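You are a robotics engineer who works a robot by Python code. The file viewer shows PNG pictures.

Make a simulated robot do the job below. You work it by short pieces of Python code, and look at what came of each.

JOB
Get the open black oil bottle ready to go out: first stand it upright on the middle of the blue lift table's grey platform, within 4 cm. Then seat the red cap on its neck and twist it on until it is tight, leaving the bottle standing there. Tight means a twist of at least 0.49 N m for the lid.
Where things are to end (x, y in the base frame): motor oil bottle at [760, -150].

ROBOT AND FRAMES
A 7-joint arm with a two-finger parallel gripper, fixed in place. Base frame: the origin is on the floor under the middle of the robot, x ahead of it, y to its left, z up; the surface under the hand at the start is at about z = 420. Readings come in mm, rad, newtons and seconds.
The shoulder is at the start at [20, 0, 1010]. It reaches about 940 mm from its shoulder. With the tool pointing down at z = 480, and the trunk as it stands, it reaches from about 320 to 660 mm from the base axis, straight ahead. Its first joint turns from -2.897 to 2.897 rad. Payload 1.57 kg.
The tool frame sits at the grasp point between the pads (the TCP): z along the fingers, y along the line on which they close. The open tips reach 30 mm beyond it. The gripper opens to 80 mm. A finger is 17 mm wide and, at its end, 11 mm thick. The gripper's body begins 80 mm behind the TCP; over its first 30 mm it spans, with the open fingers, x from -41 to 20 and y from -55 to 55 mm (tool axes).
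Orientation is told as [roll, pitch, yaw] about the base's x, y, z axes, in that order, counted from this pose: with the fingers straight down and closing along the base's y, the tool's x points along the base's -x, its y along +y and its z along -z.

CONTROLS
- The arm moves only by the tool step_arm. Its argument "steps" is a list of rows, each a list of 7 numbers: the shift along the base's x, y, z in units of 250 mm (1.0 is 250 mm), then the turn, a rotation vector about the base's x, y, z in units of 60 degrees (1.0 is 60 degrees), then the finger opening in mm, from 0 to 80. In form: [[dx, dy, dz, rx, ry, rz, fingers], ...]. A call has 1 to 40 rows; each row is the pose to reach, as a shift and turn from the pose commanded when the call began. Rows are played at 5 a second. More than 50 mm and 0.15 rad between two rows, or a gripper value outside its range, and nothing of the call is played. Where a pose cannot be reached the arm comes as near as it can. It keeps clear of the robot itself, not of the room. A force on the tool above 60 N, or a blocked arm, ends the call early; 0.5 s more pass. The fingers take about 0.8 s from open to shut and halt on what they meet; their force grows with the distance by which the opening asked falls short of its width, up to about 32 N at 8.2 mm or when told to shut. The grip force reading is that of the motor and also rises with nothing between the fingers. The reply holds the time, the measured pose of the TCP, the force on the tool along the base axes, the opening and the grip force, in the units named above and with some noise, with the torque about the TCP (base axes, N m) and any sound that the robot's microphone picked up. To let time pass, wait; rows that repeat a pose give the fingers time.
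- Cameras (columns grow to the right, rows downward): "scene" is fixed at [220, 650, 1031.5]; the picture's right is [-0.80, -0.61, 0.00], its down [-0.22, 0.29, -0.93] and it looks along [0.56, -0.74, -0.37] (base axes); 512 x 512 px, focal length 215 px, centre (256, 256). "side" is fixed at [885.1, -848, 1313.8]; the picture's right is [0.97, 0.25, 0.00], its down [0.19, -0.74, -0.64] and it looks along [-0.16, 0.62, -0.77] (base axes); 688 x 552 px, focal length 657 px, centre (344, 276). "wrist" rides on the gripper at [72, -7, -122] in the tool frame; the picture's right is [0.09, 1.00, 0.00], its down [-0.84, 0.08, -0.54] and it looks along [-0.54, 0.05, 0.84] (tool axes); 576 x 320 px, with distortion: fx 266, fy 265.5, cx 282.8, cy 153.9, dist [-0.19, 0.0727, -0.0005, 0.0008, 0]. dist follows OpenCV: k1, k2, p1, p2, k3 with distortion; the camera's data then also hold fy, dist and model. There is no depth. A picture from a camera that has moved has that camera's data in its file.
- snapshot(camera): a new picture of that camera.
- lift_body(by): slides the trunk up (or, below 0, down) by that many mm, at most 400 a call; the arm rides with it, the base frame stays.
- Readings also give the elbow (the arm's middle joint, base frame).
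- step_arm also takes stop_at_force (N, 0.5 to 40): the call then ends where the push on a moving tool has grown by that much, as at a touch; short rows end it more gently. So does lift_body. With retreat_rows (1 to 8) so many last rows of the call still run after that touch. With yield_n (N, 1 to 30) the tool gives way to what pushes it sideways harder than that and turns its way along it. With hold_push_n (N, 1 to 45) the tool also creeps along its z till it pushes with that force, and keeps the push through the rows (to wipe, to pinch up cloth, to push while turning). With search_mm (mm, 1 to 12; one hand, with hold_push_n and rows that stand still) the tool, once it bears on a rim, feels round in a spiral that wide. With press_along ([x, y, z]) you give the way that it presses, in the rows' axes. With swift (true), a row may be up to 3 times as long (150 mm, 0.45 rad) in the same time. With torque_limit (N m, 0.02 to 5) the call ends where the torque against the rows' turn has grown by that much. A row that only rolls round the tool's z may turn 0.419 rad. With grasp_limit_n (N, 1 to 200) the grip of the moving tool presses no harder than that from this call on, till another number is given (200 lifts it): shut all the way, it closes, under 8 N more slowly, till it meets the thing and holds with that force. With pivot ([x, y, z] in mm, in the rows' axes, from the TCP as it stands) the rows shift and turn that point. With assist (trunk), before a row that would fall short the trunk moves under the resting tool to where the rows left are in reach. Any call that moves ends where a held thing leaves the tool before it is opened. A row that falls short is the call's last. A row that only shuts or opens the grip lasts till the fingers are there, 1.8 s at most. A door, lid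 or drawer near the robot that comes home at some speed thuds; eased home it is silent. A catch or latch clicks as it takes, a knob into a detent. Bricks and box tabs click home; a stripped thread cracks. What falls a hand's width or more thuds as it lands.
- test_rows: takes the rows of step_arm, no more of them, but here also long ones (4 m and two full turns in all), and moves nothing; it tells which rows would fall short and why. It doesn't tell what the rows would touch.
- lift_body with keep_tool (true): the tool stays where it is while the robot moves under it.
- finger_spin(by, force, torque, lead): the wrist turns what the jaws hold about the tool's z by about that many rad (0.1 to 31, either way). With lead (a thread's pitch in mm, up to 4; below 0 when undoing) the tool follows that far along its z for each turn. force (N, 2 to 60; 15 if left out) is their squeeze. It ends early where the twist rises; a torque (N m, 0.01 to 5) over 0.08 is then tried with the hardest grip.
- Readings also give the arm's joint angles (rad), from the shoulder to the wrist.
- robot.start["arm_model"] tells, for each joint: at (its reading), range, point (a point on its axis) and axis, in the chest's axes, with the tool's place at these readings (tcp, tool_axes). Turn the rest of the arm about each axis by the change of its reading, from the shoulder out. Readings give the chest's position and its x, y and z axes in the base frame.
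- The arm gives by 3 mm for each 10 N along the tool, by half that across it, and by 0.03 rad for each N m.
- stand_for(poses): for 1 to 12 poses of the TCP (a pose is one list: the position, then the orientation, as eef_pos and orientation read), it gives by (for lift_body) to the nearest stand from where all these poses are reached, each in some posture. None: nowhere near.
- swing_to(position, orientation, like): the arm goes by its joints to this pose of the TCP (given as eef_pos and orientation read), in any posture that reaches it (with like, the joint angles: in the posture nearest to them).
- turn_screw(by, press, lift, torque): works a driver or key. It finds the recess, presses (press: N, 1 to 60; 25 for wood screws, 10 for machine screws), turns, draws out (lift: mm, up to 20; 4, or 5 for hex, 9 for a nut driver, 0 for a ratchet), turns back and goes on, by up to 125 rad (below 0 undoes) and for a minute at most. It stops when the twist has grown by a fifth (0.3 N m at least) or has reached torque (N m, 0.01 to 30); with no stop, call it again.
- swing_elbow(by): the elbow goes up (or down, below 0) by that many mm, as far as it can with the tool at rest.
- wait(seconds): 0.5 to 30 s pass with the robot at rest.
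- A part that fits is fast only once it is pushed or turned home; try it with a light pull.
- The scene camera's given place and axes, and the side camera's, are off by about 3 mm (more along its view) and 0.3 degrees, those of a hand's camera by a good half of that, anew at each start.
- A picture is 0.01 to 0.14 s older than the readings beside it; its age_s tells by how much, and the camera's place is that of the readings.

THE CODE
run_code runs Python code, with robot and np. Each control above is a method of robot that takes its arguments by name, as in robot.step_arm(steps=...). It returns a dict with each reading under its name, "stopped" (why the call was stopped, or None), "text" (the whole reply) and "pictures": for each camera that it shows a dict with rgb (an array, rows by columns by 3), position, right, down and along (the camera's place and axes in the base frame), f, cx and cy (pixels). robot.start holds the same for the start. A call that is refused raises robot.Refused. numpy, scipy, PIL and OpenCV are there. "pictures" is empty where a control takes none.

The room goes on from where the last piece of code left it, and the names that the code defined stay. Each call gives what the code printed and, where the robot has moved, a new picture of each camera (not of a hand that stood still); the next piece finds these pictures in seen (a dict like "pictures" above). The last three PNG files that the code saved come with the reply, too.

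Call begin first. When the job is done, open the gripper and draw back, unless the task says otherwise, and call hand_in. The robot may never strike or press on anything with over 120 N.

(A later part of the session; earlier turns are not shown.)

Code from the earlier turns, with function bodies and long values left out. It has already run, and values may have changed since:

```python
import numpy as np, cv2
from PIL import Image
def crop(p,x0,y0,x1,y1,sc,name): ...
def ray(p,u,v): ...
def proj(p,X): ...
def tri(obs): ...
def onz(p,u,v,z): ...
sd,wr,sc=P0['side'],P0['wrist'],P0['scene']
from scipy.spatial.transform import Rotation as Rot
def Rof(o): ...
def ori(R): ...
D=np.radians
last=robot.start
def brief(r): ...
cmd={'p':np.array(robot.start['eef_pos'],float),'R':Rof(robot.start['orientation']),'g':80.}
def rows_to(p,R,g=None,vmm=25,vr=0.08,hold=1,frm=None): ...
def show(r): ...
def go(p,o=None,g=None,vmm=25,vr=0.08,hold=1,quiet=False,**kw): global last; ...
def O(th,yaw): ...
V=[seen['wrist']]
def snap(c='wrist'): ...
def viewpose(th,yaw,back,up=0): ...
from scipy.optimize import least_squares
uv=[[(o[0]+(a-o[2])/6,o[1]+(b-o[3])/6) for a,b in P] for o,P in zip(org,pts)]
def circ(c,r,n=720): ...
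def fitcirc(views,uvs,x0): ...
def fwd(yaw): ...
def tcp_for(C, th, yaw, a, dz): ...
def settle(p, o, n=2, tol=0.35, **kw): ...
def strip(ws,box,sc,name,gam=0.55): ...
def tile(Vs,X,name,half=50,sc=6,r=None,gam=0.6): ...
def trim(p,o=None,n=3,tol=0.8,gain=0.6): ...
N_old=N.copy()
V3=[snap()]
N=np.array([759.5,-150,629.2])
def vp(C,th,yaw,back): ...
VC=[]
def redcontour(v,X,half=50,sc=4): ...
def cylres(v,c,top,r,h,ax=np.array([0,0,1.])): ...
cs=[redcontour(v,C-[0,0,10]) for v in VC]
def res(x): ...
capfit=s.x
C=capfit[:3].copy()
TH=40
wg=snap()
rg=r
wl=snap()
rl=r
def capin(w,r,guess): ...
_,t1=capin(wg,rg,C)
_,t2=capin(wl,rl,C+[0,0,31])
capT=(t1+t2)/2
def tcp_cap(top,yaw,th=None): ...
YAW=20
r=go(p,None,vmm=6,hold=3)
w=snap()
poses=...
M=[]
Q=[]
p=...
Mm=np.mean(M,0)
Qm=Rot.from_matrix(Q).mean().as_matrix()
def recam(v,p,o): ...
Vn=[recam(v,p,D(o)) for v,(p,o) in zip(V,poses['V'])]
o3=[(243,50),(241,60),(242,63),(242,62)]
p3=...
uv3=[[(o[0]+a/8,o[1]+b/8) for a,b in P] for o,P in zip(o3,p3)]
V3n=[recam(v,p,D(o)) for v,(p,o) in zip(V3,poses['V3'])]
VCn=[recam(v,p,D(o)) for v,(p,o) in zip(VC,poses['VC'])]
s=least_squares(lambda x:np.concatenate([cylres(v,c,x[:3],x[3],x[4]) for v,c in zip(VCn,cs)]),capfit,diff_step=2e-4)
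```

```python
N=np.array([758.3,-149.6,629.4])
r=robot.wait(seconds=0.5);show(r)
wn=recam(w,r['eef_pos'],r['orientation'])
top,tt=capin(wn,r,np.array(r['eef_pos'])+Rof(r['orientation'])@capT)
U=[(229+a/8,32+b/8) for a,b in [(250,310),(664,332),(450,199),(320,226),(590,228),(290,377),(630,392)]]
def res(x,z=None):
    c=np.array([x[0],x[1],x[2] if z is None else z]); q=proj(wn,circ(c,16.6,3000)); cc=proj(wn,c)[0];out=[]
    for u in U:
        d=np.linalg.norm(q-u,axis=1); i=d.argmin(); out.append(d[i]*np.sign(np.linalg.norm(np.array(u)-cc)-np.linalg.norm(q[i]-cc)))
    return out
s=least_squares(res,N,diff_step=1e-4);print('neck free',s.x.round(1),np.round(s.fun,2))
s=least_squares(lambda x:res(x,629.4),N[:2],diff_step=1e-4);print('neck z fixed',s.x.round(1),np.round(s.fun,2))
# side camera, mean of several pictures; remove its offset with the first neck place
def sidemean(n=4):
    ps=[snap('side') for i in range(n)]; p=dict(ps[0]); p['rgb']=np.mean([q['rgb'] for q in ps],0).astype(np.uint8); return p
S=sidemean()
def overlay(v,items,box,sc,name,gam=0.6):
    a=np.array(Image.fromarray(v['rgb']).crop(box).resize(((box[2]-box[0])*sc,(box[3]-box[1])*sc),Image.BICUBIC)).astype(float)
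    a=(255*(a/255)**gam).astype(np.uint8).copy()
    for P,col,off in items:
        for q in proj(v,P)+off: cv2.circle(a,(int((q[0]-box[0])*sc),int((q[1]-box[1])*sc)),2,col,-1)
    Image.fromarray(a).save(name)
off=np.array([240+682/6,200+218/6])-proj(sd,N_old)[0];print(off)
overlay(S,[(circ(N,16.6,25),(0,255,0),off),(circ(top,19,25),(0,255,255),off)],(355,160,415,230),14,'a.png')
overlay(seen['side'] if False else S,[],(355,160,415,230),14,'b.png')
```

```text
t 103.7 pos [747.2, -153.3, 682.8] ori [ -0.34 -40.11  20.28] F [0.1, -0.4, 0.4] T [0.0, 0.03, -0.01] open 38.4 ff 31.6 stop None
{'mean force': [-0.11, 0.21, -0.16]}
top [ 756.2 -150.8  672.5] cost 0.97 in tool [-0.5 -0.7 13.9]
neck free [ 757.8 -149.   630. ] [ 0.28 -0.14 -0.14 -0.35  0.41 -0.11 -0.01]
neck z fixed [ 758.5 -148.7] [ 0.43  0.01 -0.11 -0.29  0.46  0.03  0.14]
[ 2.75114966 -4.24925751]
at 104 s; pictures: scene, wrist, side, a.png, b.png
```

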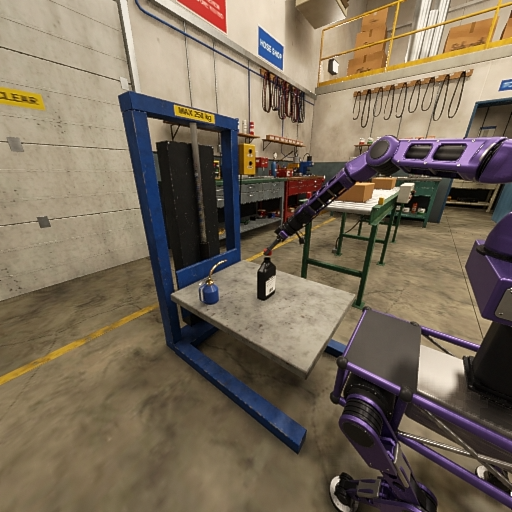

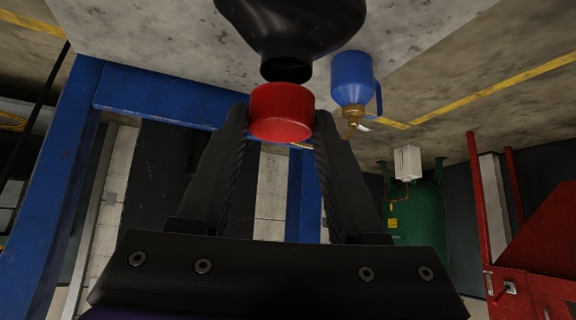

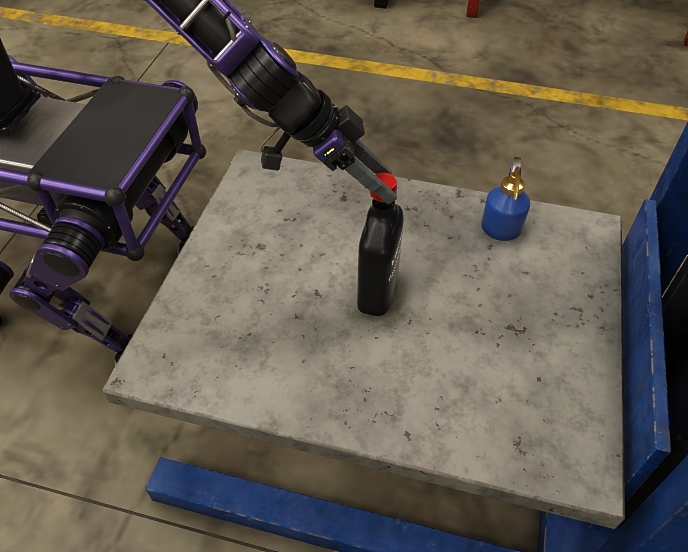

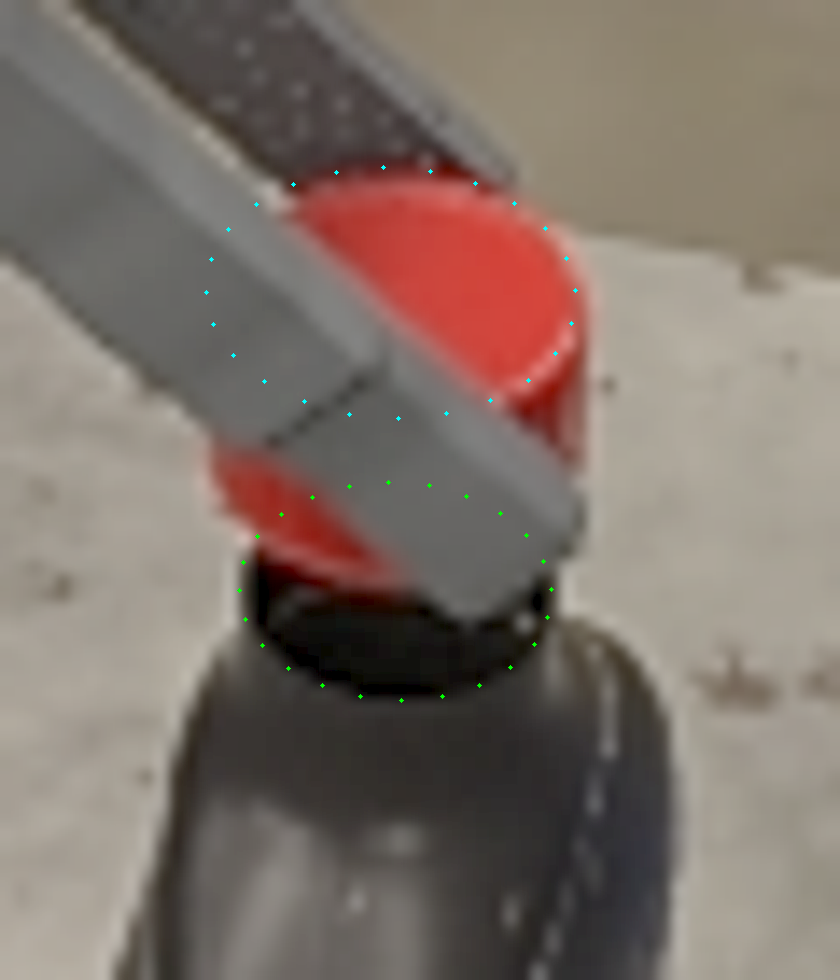

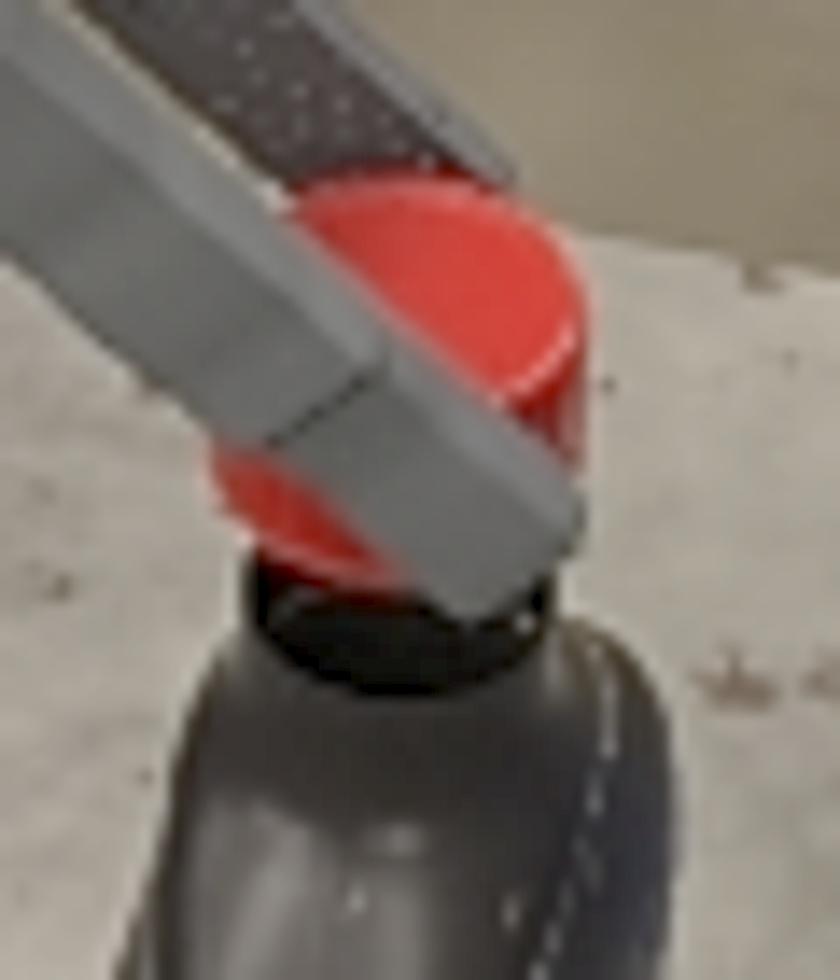

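```python
capT=np.array([-0.7,-0.5,15.0])
def captop(r): return np.array(r['eef_pos'])+Rof(r['orientation'])@capT
print(captop(last))
N=np.array([758.6,-148.9,629.4])
goal=N+[0,0,22+3]
def servo(goal,n=3,tol=0.7,gain=0.7,vmm=3,**kw):
    r=last
    for i in range(n):
        e=goal-captop(r)
        if np.linalg.norm(e)<tol: break
        r=go(cmd['p']+(gain if np.linalg.norm(e)<4 else 1)*e,None,vmm=vmm,hold=2,quiet=True,**kw)
        if r['stopped']: break
    show(r); print('cap top',captop(r).round(1)); return r
r=servo(goal)
w=snap(); wn=recam(w,r['eef_pos'],r['orientation'])
overlay(wn,[(circ(N,16.6,37),(0,255,0),0),(circ(N-[0,0,8],16.6,37),(255,255,0),0),(circ(captop(r)-[0,0,22],19.35,37),(0,255,255),0)],(230,50,340,150),9,'a.png')
S=sidemean()
overlay(S,[(circ(N,16.6,25),(0,255,0),off),(circ(captop(r),19,25),(0,255,255),off)],(355,165,415,235),14,'b.png')
```

```text
[ 756.86881881 -150.31874788  671.58082059]
t 106.8 pos [750.0, -150.1, 665.8] ori [ -0.34 -40.05  20.34] F [0.0, -0.5, -1.0] T [0.01, -0.03, 0.01] open 38.4 ff 31.8 stop None
{'mean force': [0.17, -0.52, -0.04], "joints allow a turn about the tool's z of": [4.712, -2.618]}
cap top [ 759.8 -147.1  654.8]
at 107 s; pictures: scene, wrist, side, a.png, b.png
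```

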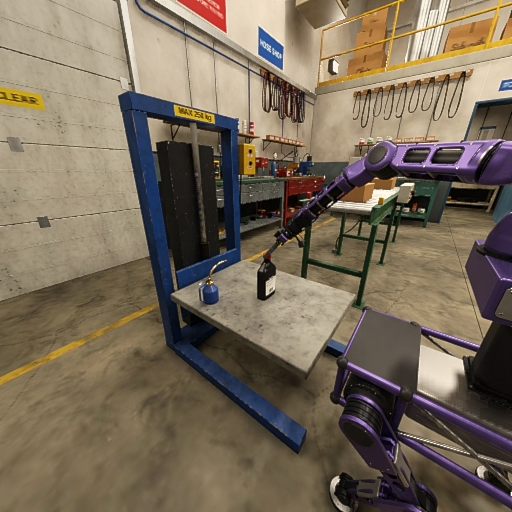

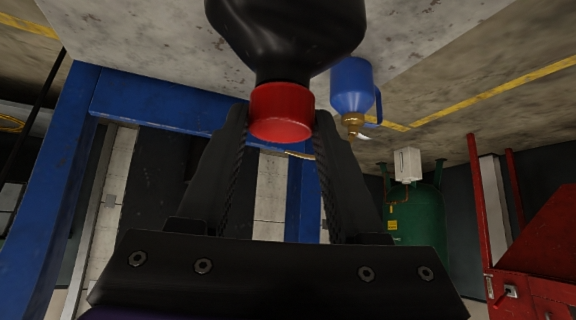

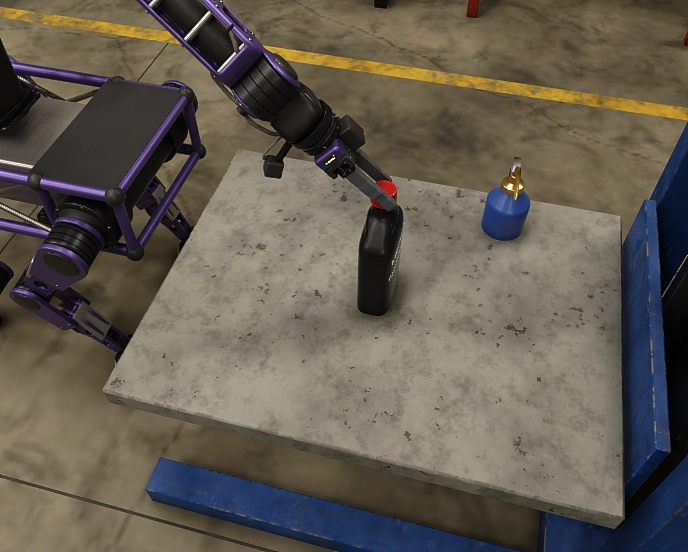

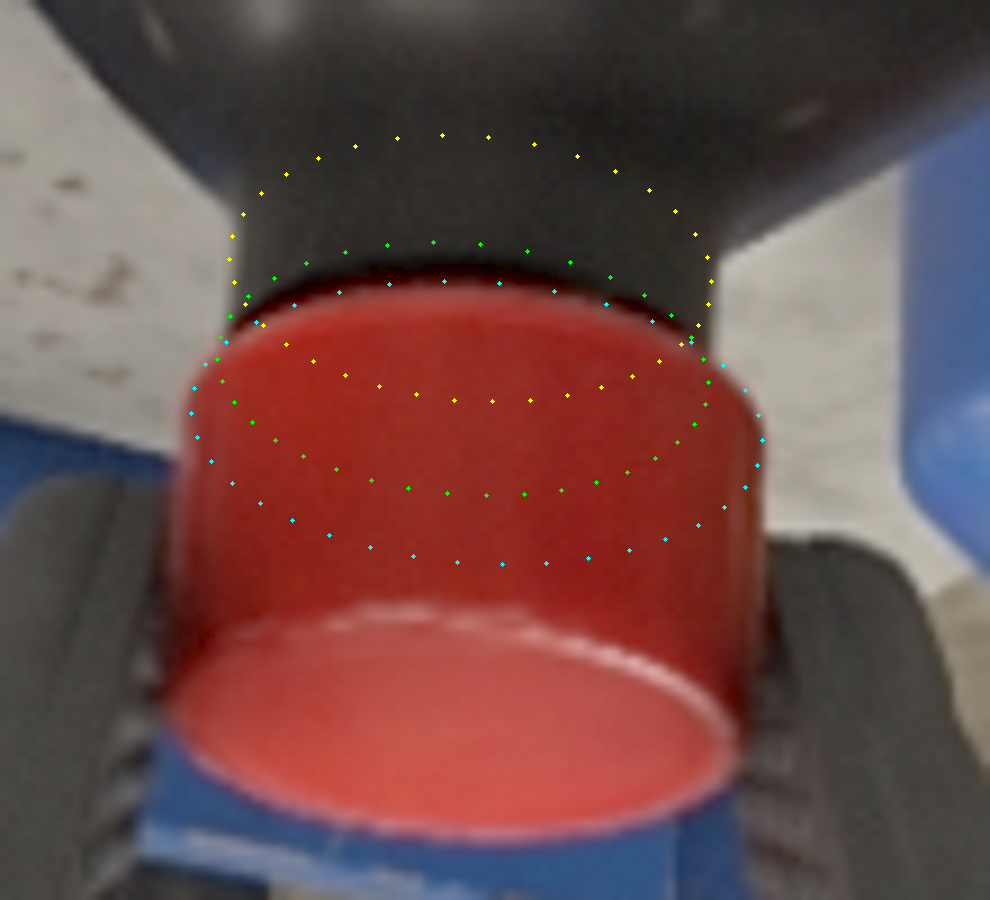

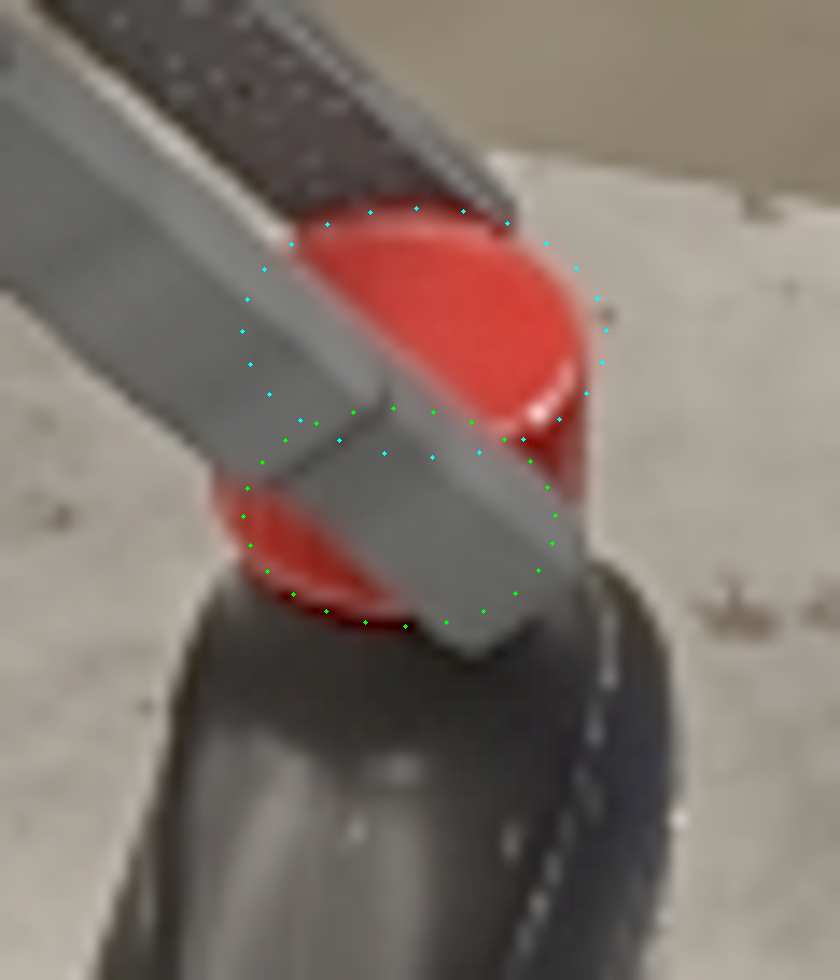

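```python
above=cmd['p'].copy(); print(above)
for dz in (4,7,10,13,16,19):
    r=go(above-[0,0,dz],None,vmm=1,hold=3)
    print('   cap top',captop(r).round(1))
    if r['stopped'] or r['mean force'][2]>3 or np.linalg.norm(r['mean force'][:2])>2: break
w=snap(); overlay(w,[],(230,50,340,150),9,'a.png')
S=sidemean();overlay(S,[],(355,165,415,235),14,'b.png')
```

```text
[ 749.97523756 -150.80052781  666.82254324]
t 108.3 pos [747.9, -151.4, 662.3] ori [ -0.34 -40.05  20.34] F [-0.2, 0.3, -0.2] T [0.02, -0.01, -0.02] open 38.4 ff 32.0 stop None
{'mean force': [0.02, -0.15, 0.33], "joints allow a turn about the tool's z of": [4.712, -2.618]}
   cap top [ 757.7 -148.4  651.3]
t 109.6 pos [750.6, -152.1, 658.6] ori [ -0.11 -40.11  20.05] F [0.0, -0.9, 0.7] T [0.07, 0.05, -0.03] open 38.4 ff 32.1 stop None
{'mean force': [-0.12, -0.58, 0.1], "joints allow a turn about the tool's z of": [4.712, -2.618]}
   cap top [ 760.4 -149.1  647.6]
t 110.9 pos [750.3, -152.2, 658.5] ori [ -0.17 -40.16  20.11] F [0.8, -1.1, 4.0] T [0.05, 0.07, 0.01] open 38.4 ff 31.7 stop None
{'mean force': [0.29, -1.13, 3.58], "joints allow a turn about the tool's z of": [4.712, -2.618]}
   cap top [ 760.1 -149.2  647.5]
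at 111 s; pictures: scene, wrist, side, a.png, b.png
```

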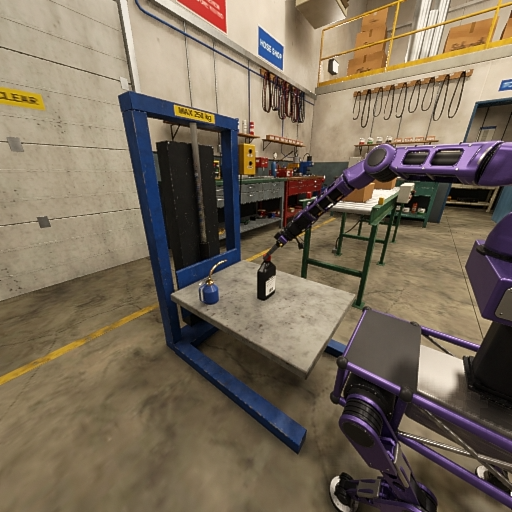

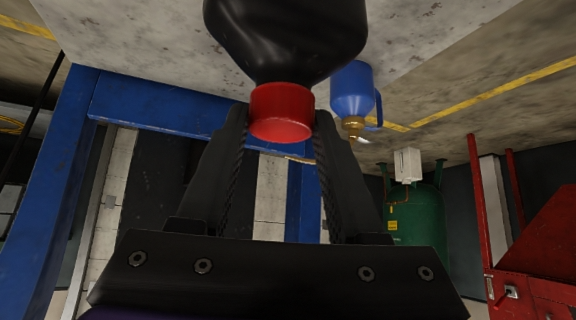

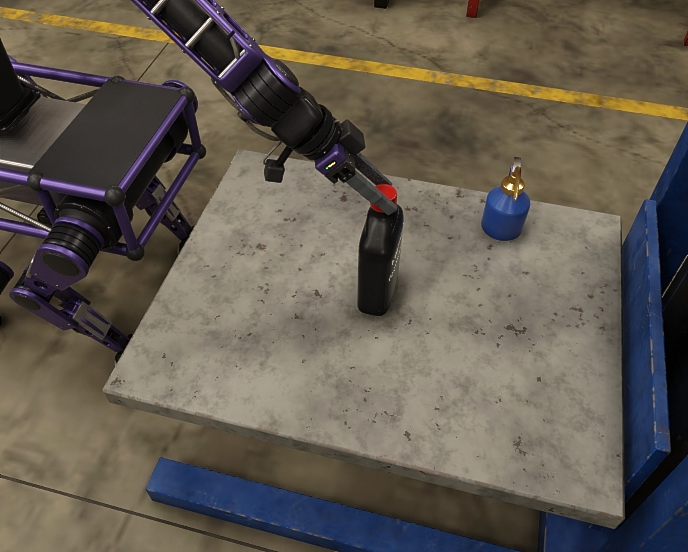

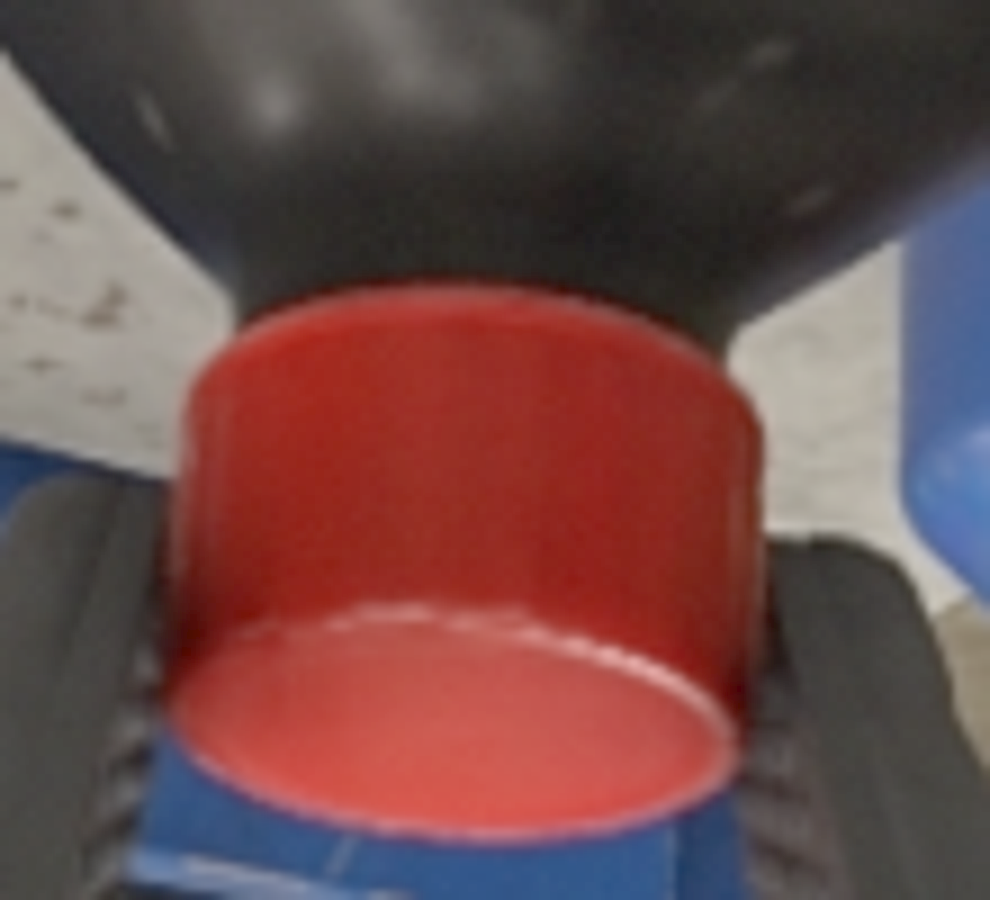

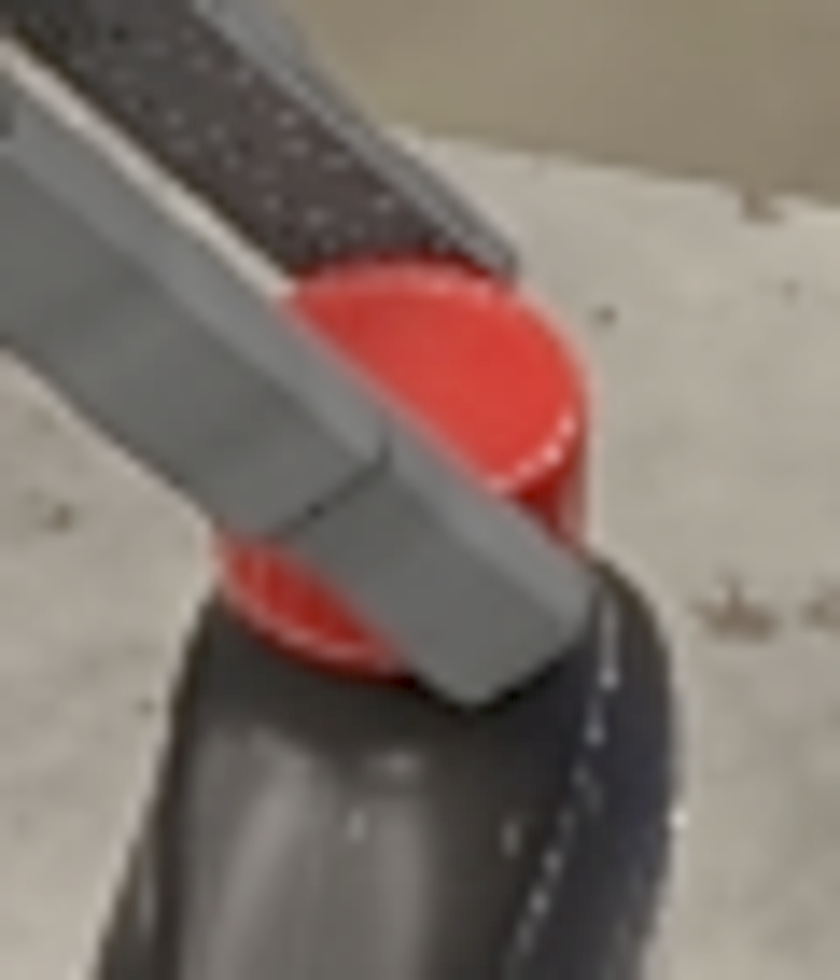

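```python
def Rz(a): return Rot.from_rotvec([0,0,a]).as_matrix()
def twist_rows(deg,step=4,g=None,hold=2,dz=0,shift=(0,0)):
    piv=cmd['R']@capT; piv[2]=0
    n=int(np.ceil(abs(deg)/step)); rows=[]
    for i in range(1,n+1):
        a=D(deg)*i/n; dp=piv-Rz(a)@piv+np.array([shift[0],shift[1],dz])*i/n
        rows.append([*map(float,dp/250),0,0,float(a/D(60)),float(cmd['g'] if g is None else g)])
    return rows+[rows[-1]]*hold,piv
def yawof(r): return np.degrees(r['orientation'][2])
def twist(deg,step=4,g=None,hold=2,dz=0,shift=(0,0),**kw):
    global last
    rows,piv=twist_rows(deg,step,g,hold,dz,shift)
    y0=yawof(last)
    r=robot.step_arm(steps=rows,**kw); last=r
    a=D(deg) if r['stopped'] is None else D(yawof(r)-y0)
    cmd['p']=cmd['p']+piv-Rz(a)@piv+np.array([shift[0],shift[1],dz]); cmd['R']=Rz(a)@cmd['R']
    if g is not None: cmd['g']=g
    show(r)
    rv=Rof(r['orientation'])@capT
    print('   cap top',captop(r).round(1),'Tz about axis',round(float(r['wrist_torque'][2]-np.cross(rv/1000,r['contact_force'])[2]),3),'q',r['joint angles'])
    return r
print(robot.test_rows(steps=twist_rows(-68)[0])['text'])
S0=S
r=twist(-30,step=3,hold_push_n=6,press_along=[0,0,-1],torque_limit=0.25)
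print(r['text'])
w=snap(); overlay(w,[],(200,0,380,150),6,'a.png')
S=sidemean(2);overlay(S,[],(340,165,430,325),6,'b.png')
```

```text
every row is in reach
t 113.5 pos [749.4, -147.6, 657.6] ori [  0.06 -40.16 -10.14] F [0.4, -1.9, 4.4] T [0.03, 0.0, 0.04] open 38.4 ff 31.7 stop None
{'mean force': [-0.7, -1.68, 5.27], "joints allow a turn about the tool's z of": [5.411, -5.411]}
   cap top [ 759.4 -149.9  646.6] Tz about axis 0.058 q [0.279, 1.309, 0.131, 1.182, 0.834, -0.07, -0.969]
time_s: 113.5
eef_pos: [749.4, -147.6, 657.6]
orientation: [0.001, -0.701, -0.177]
contact_force: [0.4, -1.9, 4.4]
mean force: [-0.7, -1.68, 5.27]
wrist_torque: [0.03, 0.0, 0.04]
opening: 38.4
finger_force: 31.7
joint angles: [0.279, 1.309, 0.131, 1.182, 0.834, -0.07, -0.969]
elbow: [361.7, -91.3, 1084.9]
joints allow a turn about the tool's z of: [5.411, -5.411]
trunk travel left (down, up): [-39.0, 76.0]
chest position: [-0.7, -0.9, 1024.1]
chest axes: [[1.0, 0.0, 0.0005], [0.0, 1.0, 0.0], [-0.0005, 0.0, 1.0]]
at 114 s; pictures: scene, wrist, side, a.png, b.png
```

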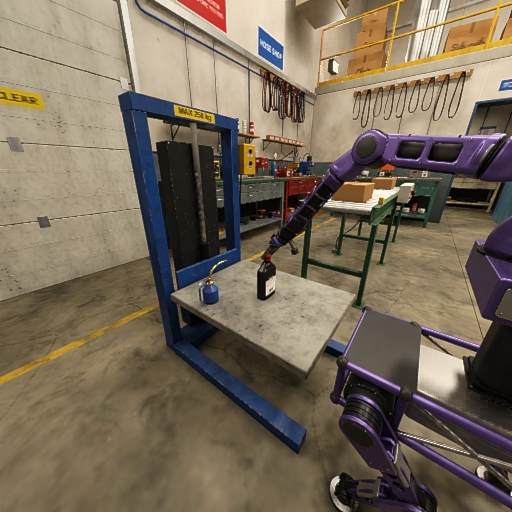

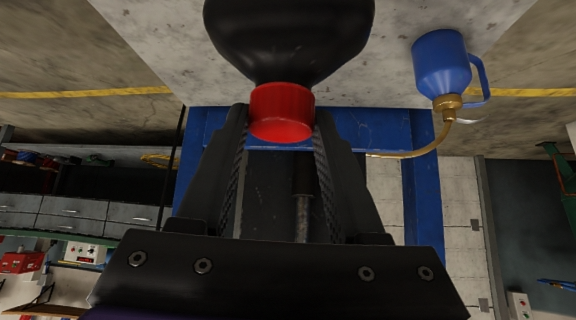

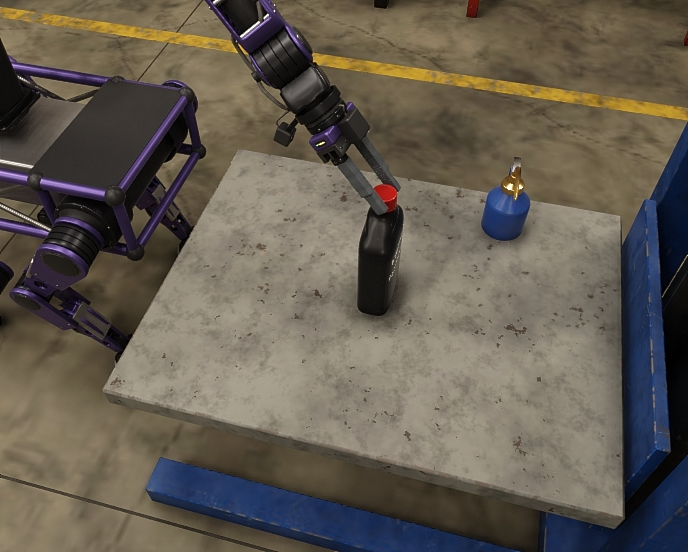

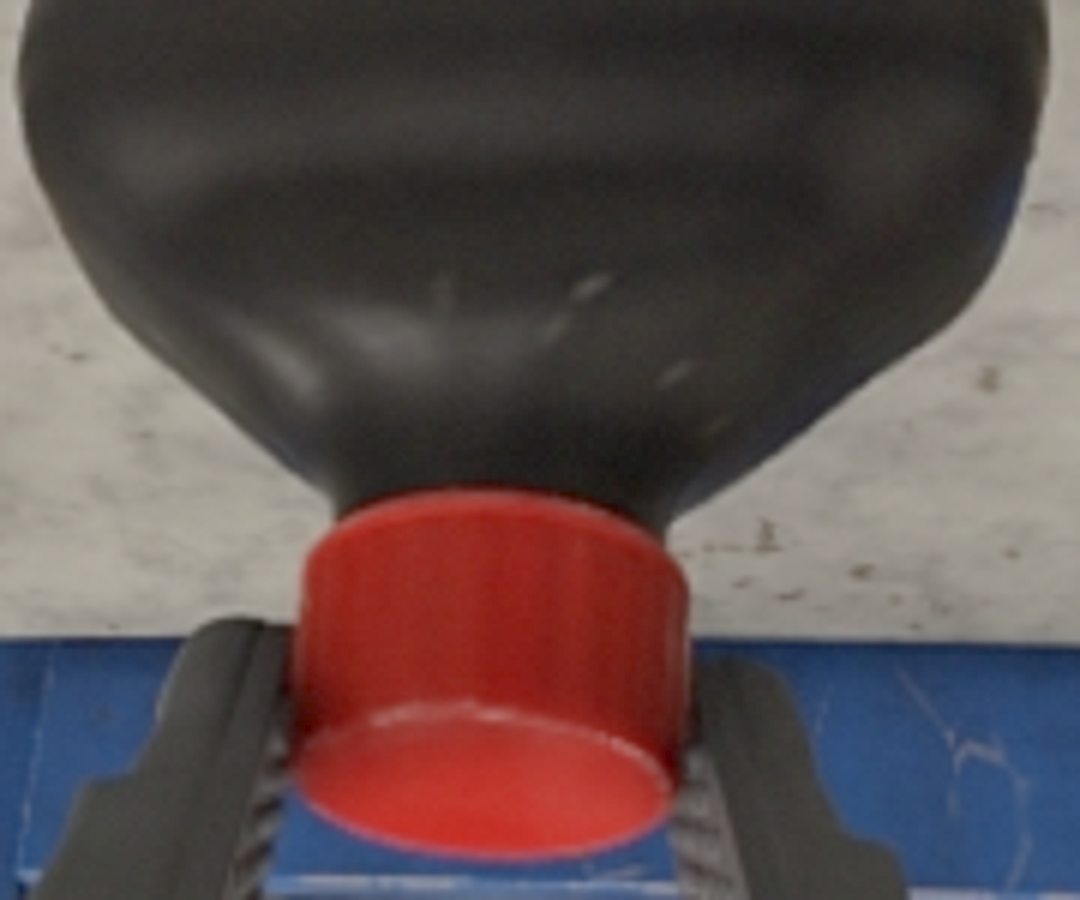

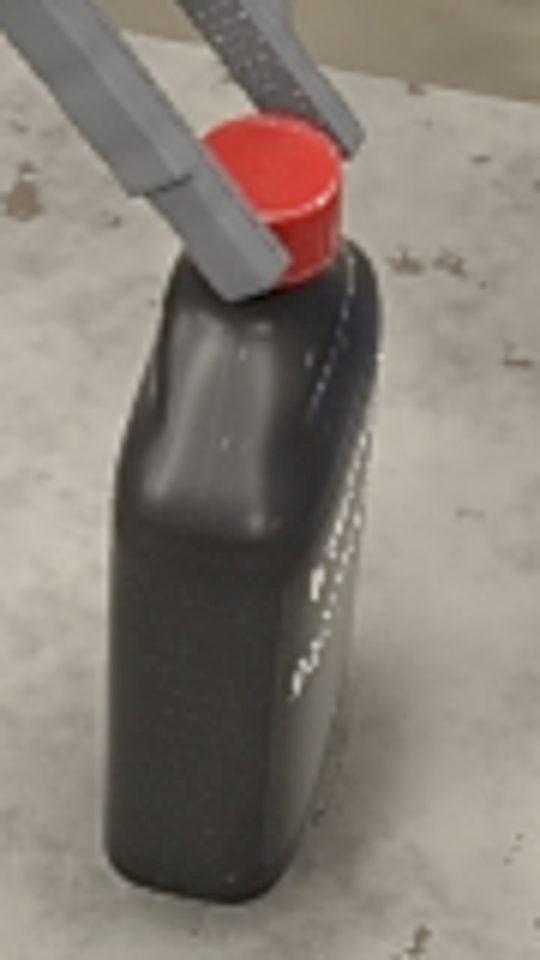

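```python
print(robot.test_rows(steps=twist_rows(-36)[0])['text'])
r=twist(-36,step=3,shift=(-0.3,-0.8),hold_push_n=7,press_along=[0,0,-1],torque_limit=0.25)
print(r['chest position'])
w=snap(); overlay(w,[],(200,0,380,150),6,'a.png')
S=sidemean(2);overlay(S,[],(340,165,430,325),6,'b.png')
```

```text
every row is in reach
t 116.5 pos [752.4, -141.7, 658.3] ori [  0.11 -40.16 -46.12] F [-0.6, -0.3, 8.1] T [0.14, 0.08, -0.02] open 38.4 ff 31.5 stop None
{'mean force': [-1.44, -0.81, 7.5], "joints allow a turn about the tool's z of": [2.618, -4.538]}
   cap top [ 759.1 -149.4  647.3] Tz about axis -0.013 q [-0.394, 1.696, -1.155, 0.967, 1.119, 0.49, 0.461]
[-0.9, -0.8, 1024.2]
at 117 s; pictures: scene, wrist, side, a.png, b.png
```

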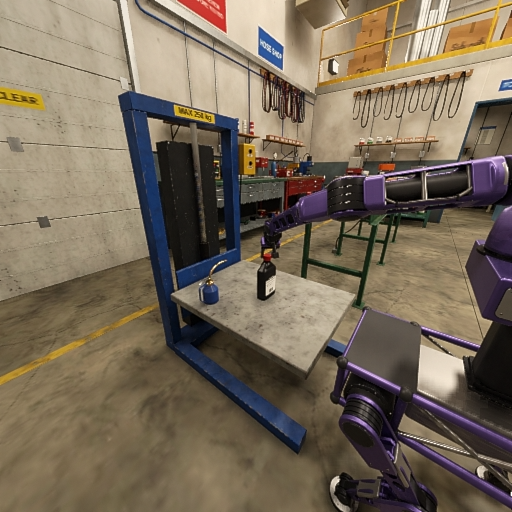

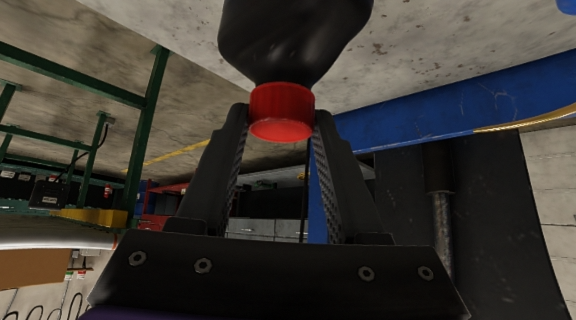

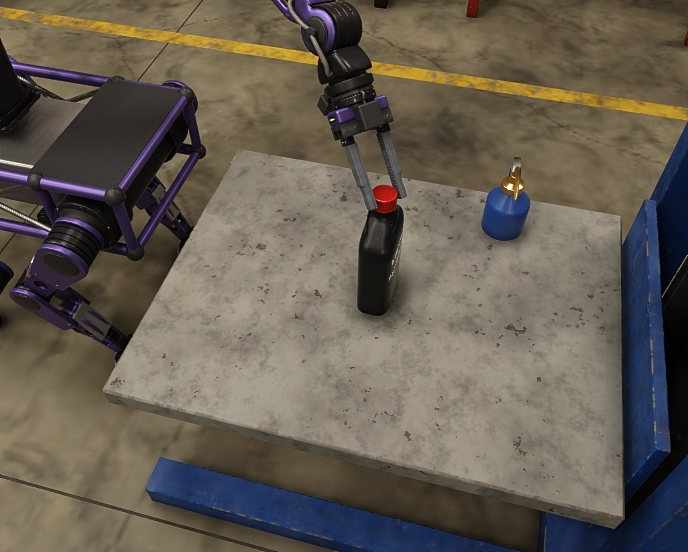

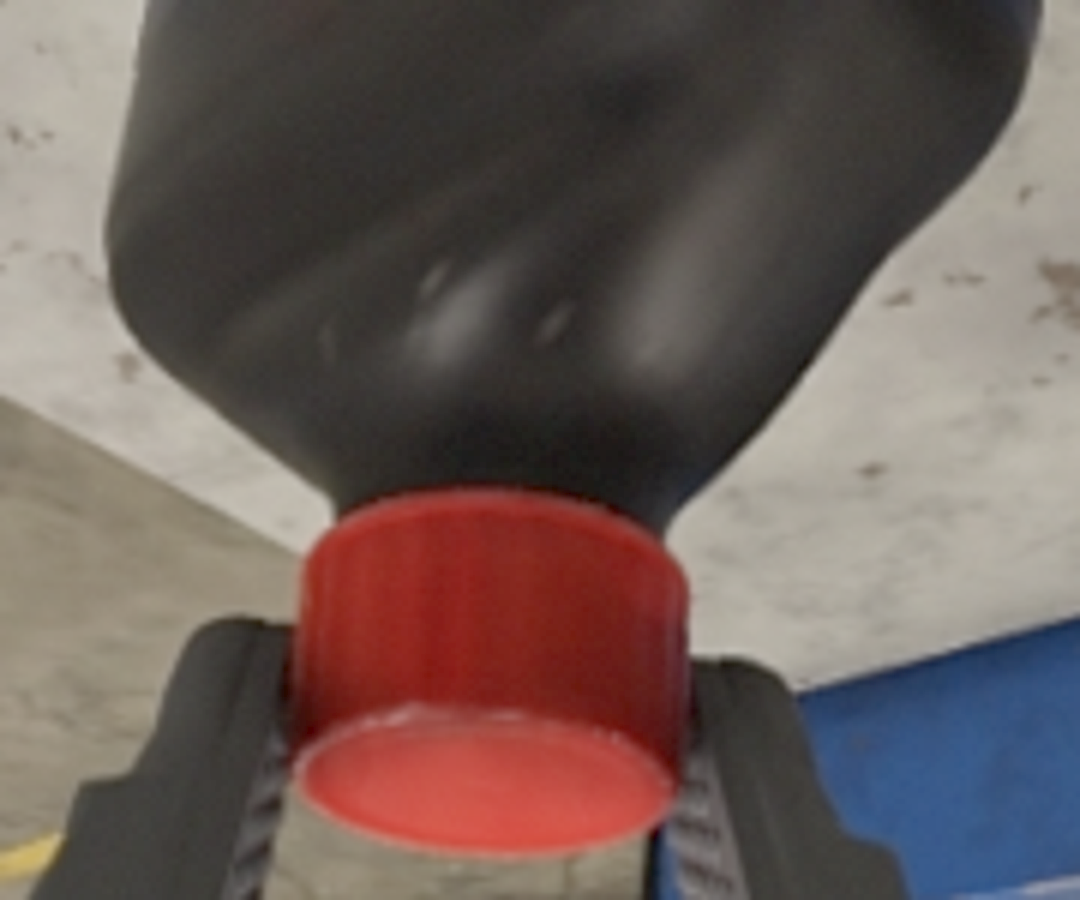

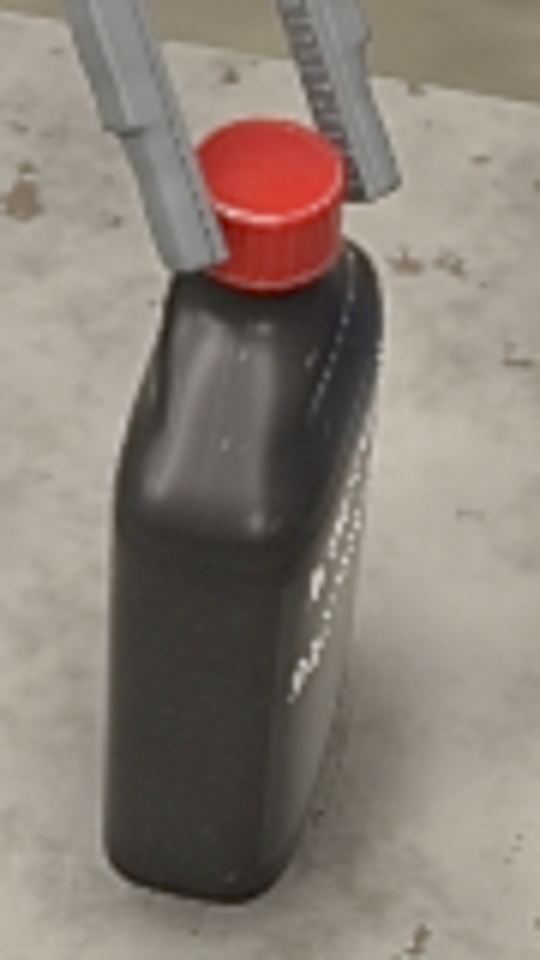

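```python
def unload(n=5,tol=1.2):
    r=last
    for i in range(n):
        F=np.array(r.get('mean force',r['contact_force']))
        if abs(F[2])<tol and np.linalg.norm(F[:2])<1.2: break
        dp=np.clip(F*np.array([0.35,0.35,0.42]),-6,6)
        r=go(cmd['p']+dp,None,vmm=2.5,hold=3,quiet=True)
        print('   unload',dp.round(1),r['mean force'],r['eef_pos'])
    return r
unload()
r=go(cmd['p'],None,g=54,hold=3)
print(captop(r))
Sa=sidemean(2)
r=twist(66,step=5)
w=snap(); overlay(w,[],(200,0,380,150),6,'a.png')
S=sidemean(2);strip([Sa,S],(355,170,415,225),10,'b.png')
```

```text
unload [-0.5 -0.3  3.2] [0.43, -0.57, 0.32] [751.4, -140.9, 657.5]
t 119.2 pos [750.9, -141.4, 657.8] ori [ -0.17 -39.88 -45.89] F [0.3, -0.3, -0.5] T [0.0, -0.03, 0.02] open 53.7 ff 0.1 stop None
{'mean force': [0.18, 0.11, -0.34], "joints allow a turn about the tool's z of": [2.618, -4.538]}
[ 757.57537467 -149.07004465  646.73881615]
t 122.5 pos [748.8, -152.6, 658.7] ori [ -0.4  -39.99  20.11] F [-0.7, 0.0, 0.2] T [0.02, -0.01, 0.01] open 53.7 ff 0.0 stop None
{'mean force': [0.09, -0.05, -0.04], "joints allow a turn about the tool's z of": [4.712, -2.618]}
   cap top [ 758.6 -149.7  647.7] Tz about axis 0.008 q [0.487, 1.395, 0.325, 1.016, 0.651, 0.311, -1.44]
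at 123 s; pictures: scene, wrist, side, a.png, b.png
```

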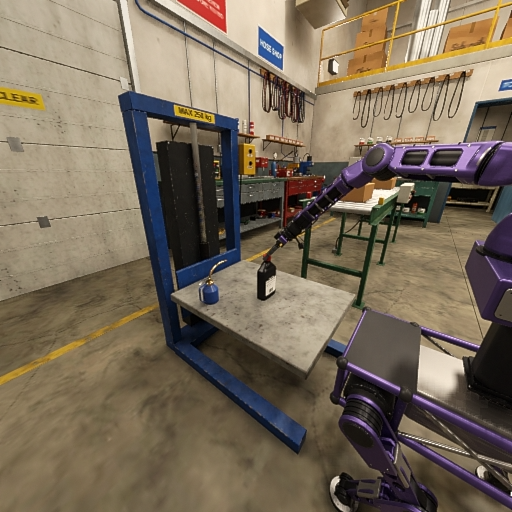

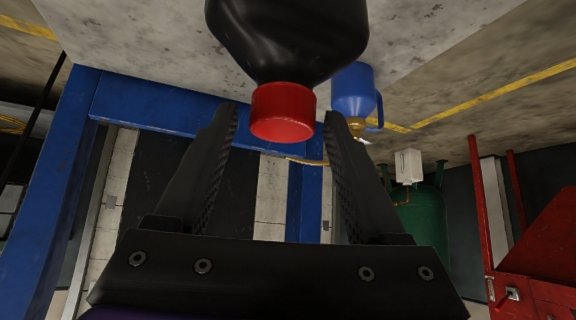

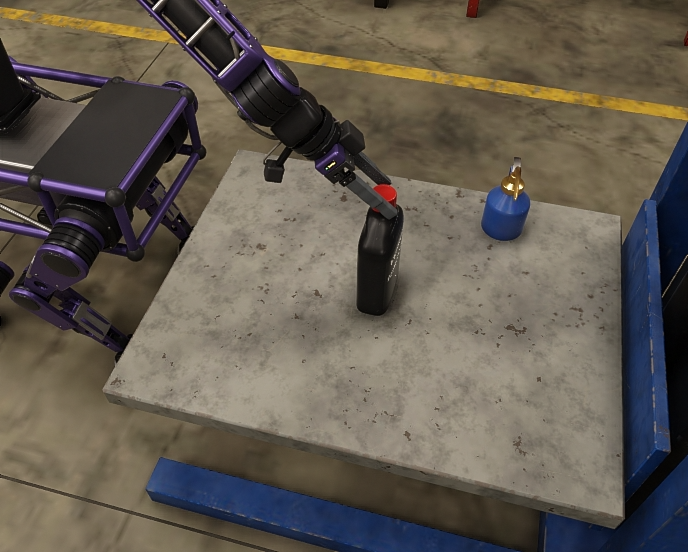

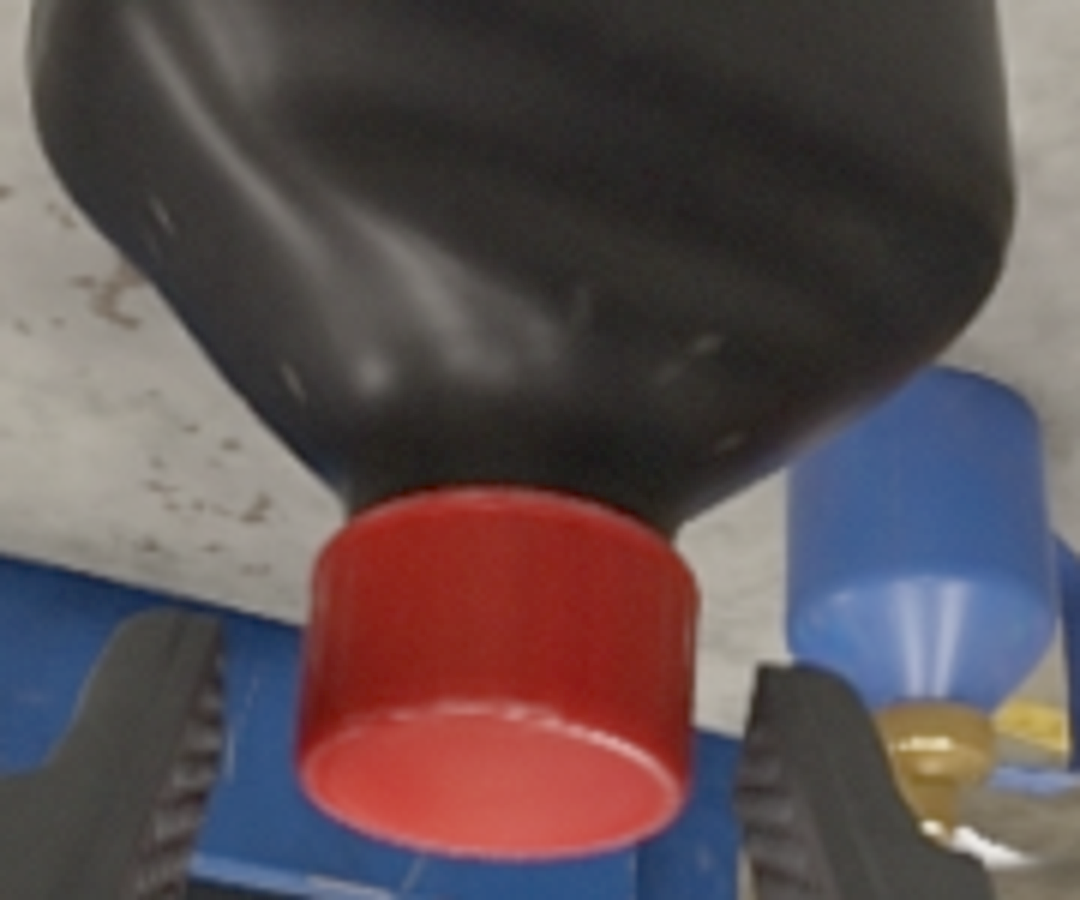

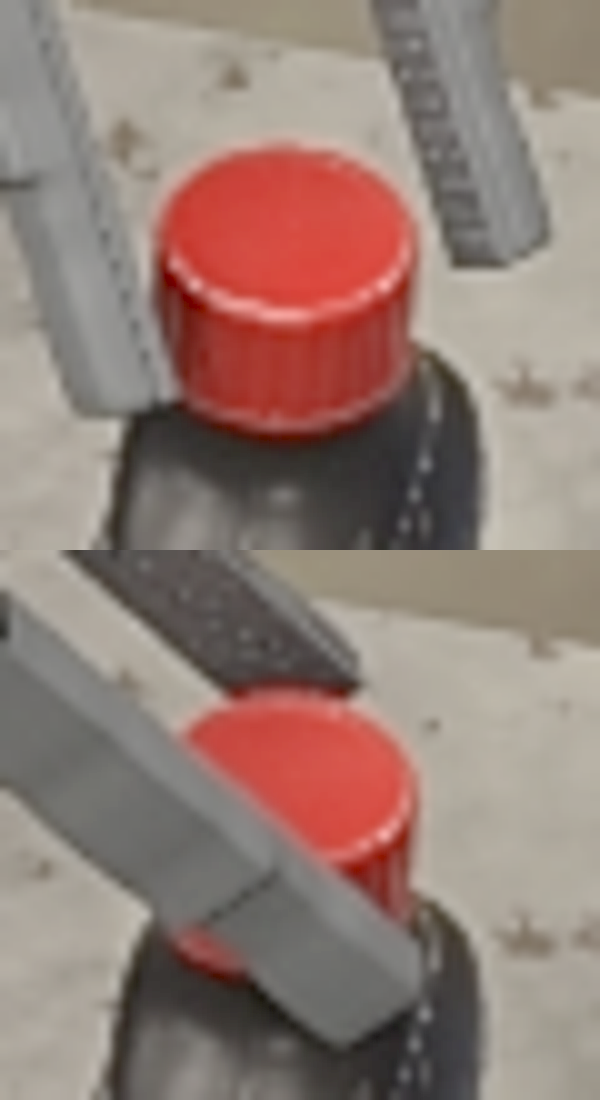

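```python
def redc(w):
    a=w['rgb'][60:160,235:330].astype(float)
    m=((a[...,0]>1.9*a[...,1])&(a[...,0]>40)).astype(np.uint8)
    m=cv2.morphologyEx(m,cv2.MORPH_CLOSE,np.ones((5,5),np.uint8))
    n,l,st,ce=cv2.connectedComponentsWithStats(m); i=1+st[1:,4].argmax()
    return ce[i]+[235,60],st[i,4]
ref=redc(wl); print(ref,redc(w))
def centre():
    c,A=redc(snap()); e=(c-ref[0])*0.6   # mm, picture right / picture down
    Rm=cmd['R']; lat=Rm[:,1]*(e[0]-0.0)
    print('   off px',(c-ref[0]).round(2),'area',A)
    dp=0.8*lat+np.array([0,0,0.8*e[1]])
    if np.linalg.norm(dp)>0.4: go(cmd['p']+dp,None,hold=2,quiet=True)
def grip():
    r=go(cmd['p'],None,g=44,hold=1,quiet=True)
    r=go(cmd['p'],None,g=0,hold=4); return r
total=66
centre(); grip()
r=twist(-33,step=3,hold_push_n=7,press_along=[0,0,-1],torque_limit=0.25)
if not r['stopped']: r=twist(-33,step=3,hold_push_n=7,press_along=[0,0,-1],torque_limit=0.25)
w=snap(); overlay(w,[],(200,0,380,150),6,'a.png')
S=sidemean(2);overlay(S,[],(340,165,430,325),6,'b.png')
```

```text
(array([281.30477286, 112.13341001]), np.int32(3478)) (array([282.66694306, 112.16141515]), np.int32(3618))
   off px [1.37 0.03] area 3614
t 125.4 pos [748.5, -151.9, 657.6] ori [ -0.29 -40.16  20.  ] F [0.6, -0.2, 0.6] T [0.01, -0.03, -0.02] open 38.2 ff 32.4 stop None
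{'mean force': [0.03, -0.21, 0.3], "joints allow a turn about the tool's z of": [4.712, -2.618]}
t 128.2 pos [749.7, -146.4, 658.0] ori [ -0.17 -40.34 -12.66] F [-1.6, 0.5, 6.1] T [0.13, 0.03, 0.02] open 38.2 ff 31.4 stop None
{'mean force': [-1.42, -0.41, 6.9], "joints allow a turn about the tool's z of": [5.411, -5.411]}
   cap top [ 759.6 -149.2  647. ] Tz about axis 0.02 q [0.253, 1.306, 0.108, 1.185, 1.012, -0.096, -1.08]
t 131.4 pos [751.7, -141.2, 656.4] ori [ -0.23 -40.16 -45.72] F [0.0, -0.5, 7.1] T [-0.07, -0.07, 0.06] open 38.2 ff 31.9 stop None
{'mean force': [-0.55, -1.17, 7.15], "joints allow a turn about the tool's z of": [2.618, -4.538]}
   cap top [ 758.4 -148.9  645.4] Tz about axis 0.063 q [-0.401, 1.703, -1.173, 0.969, 1.14, 0.501, 0.452]
at 131 s; pictures: scene, wrist, side, a.png, b.png
```

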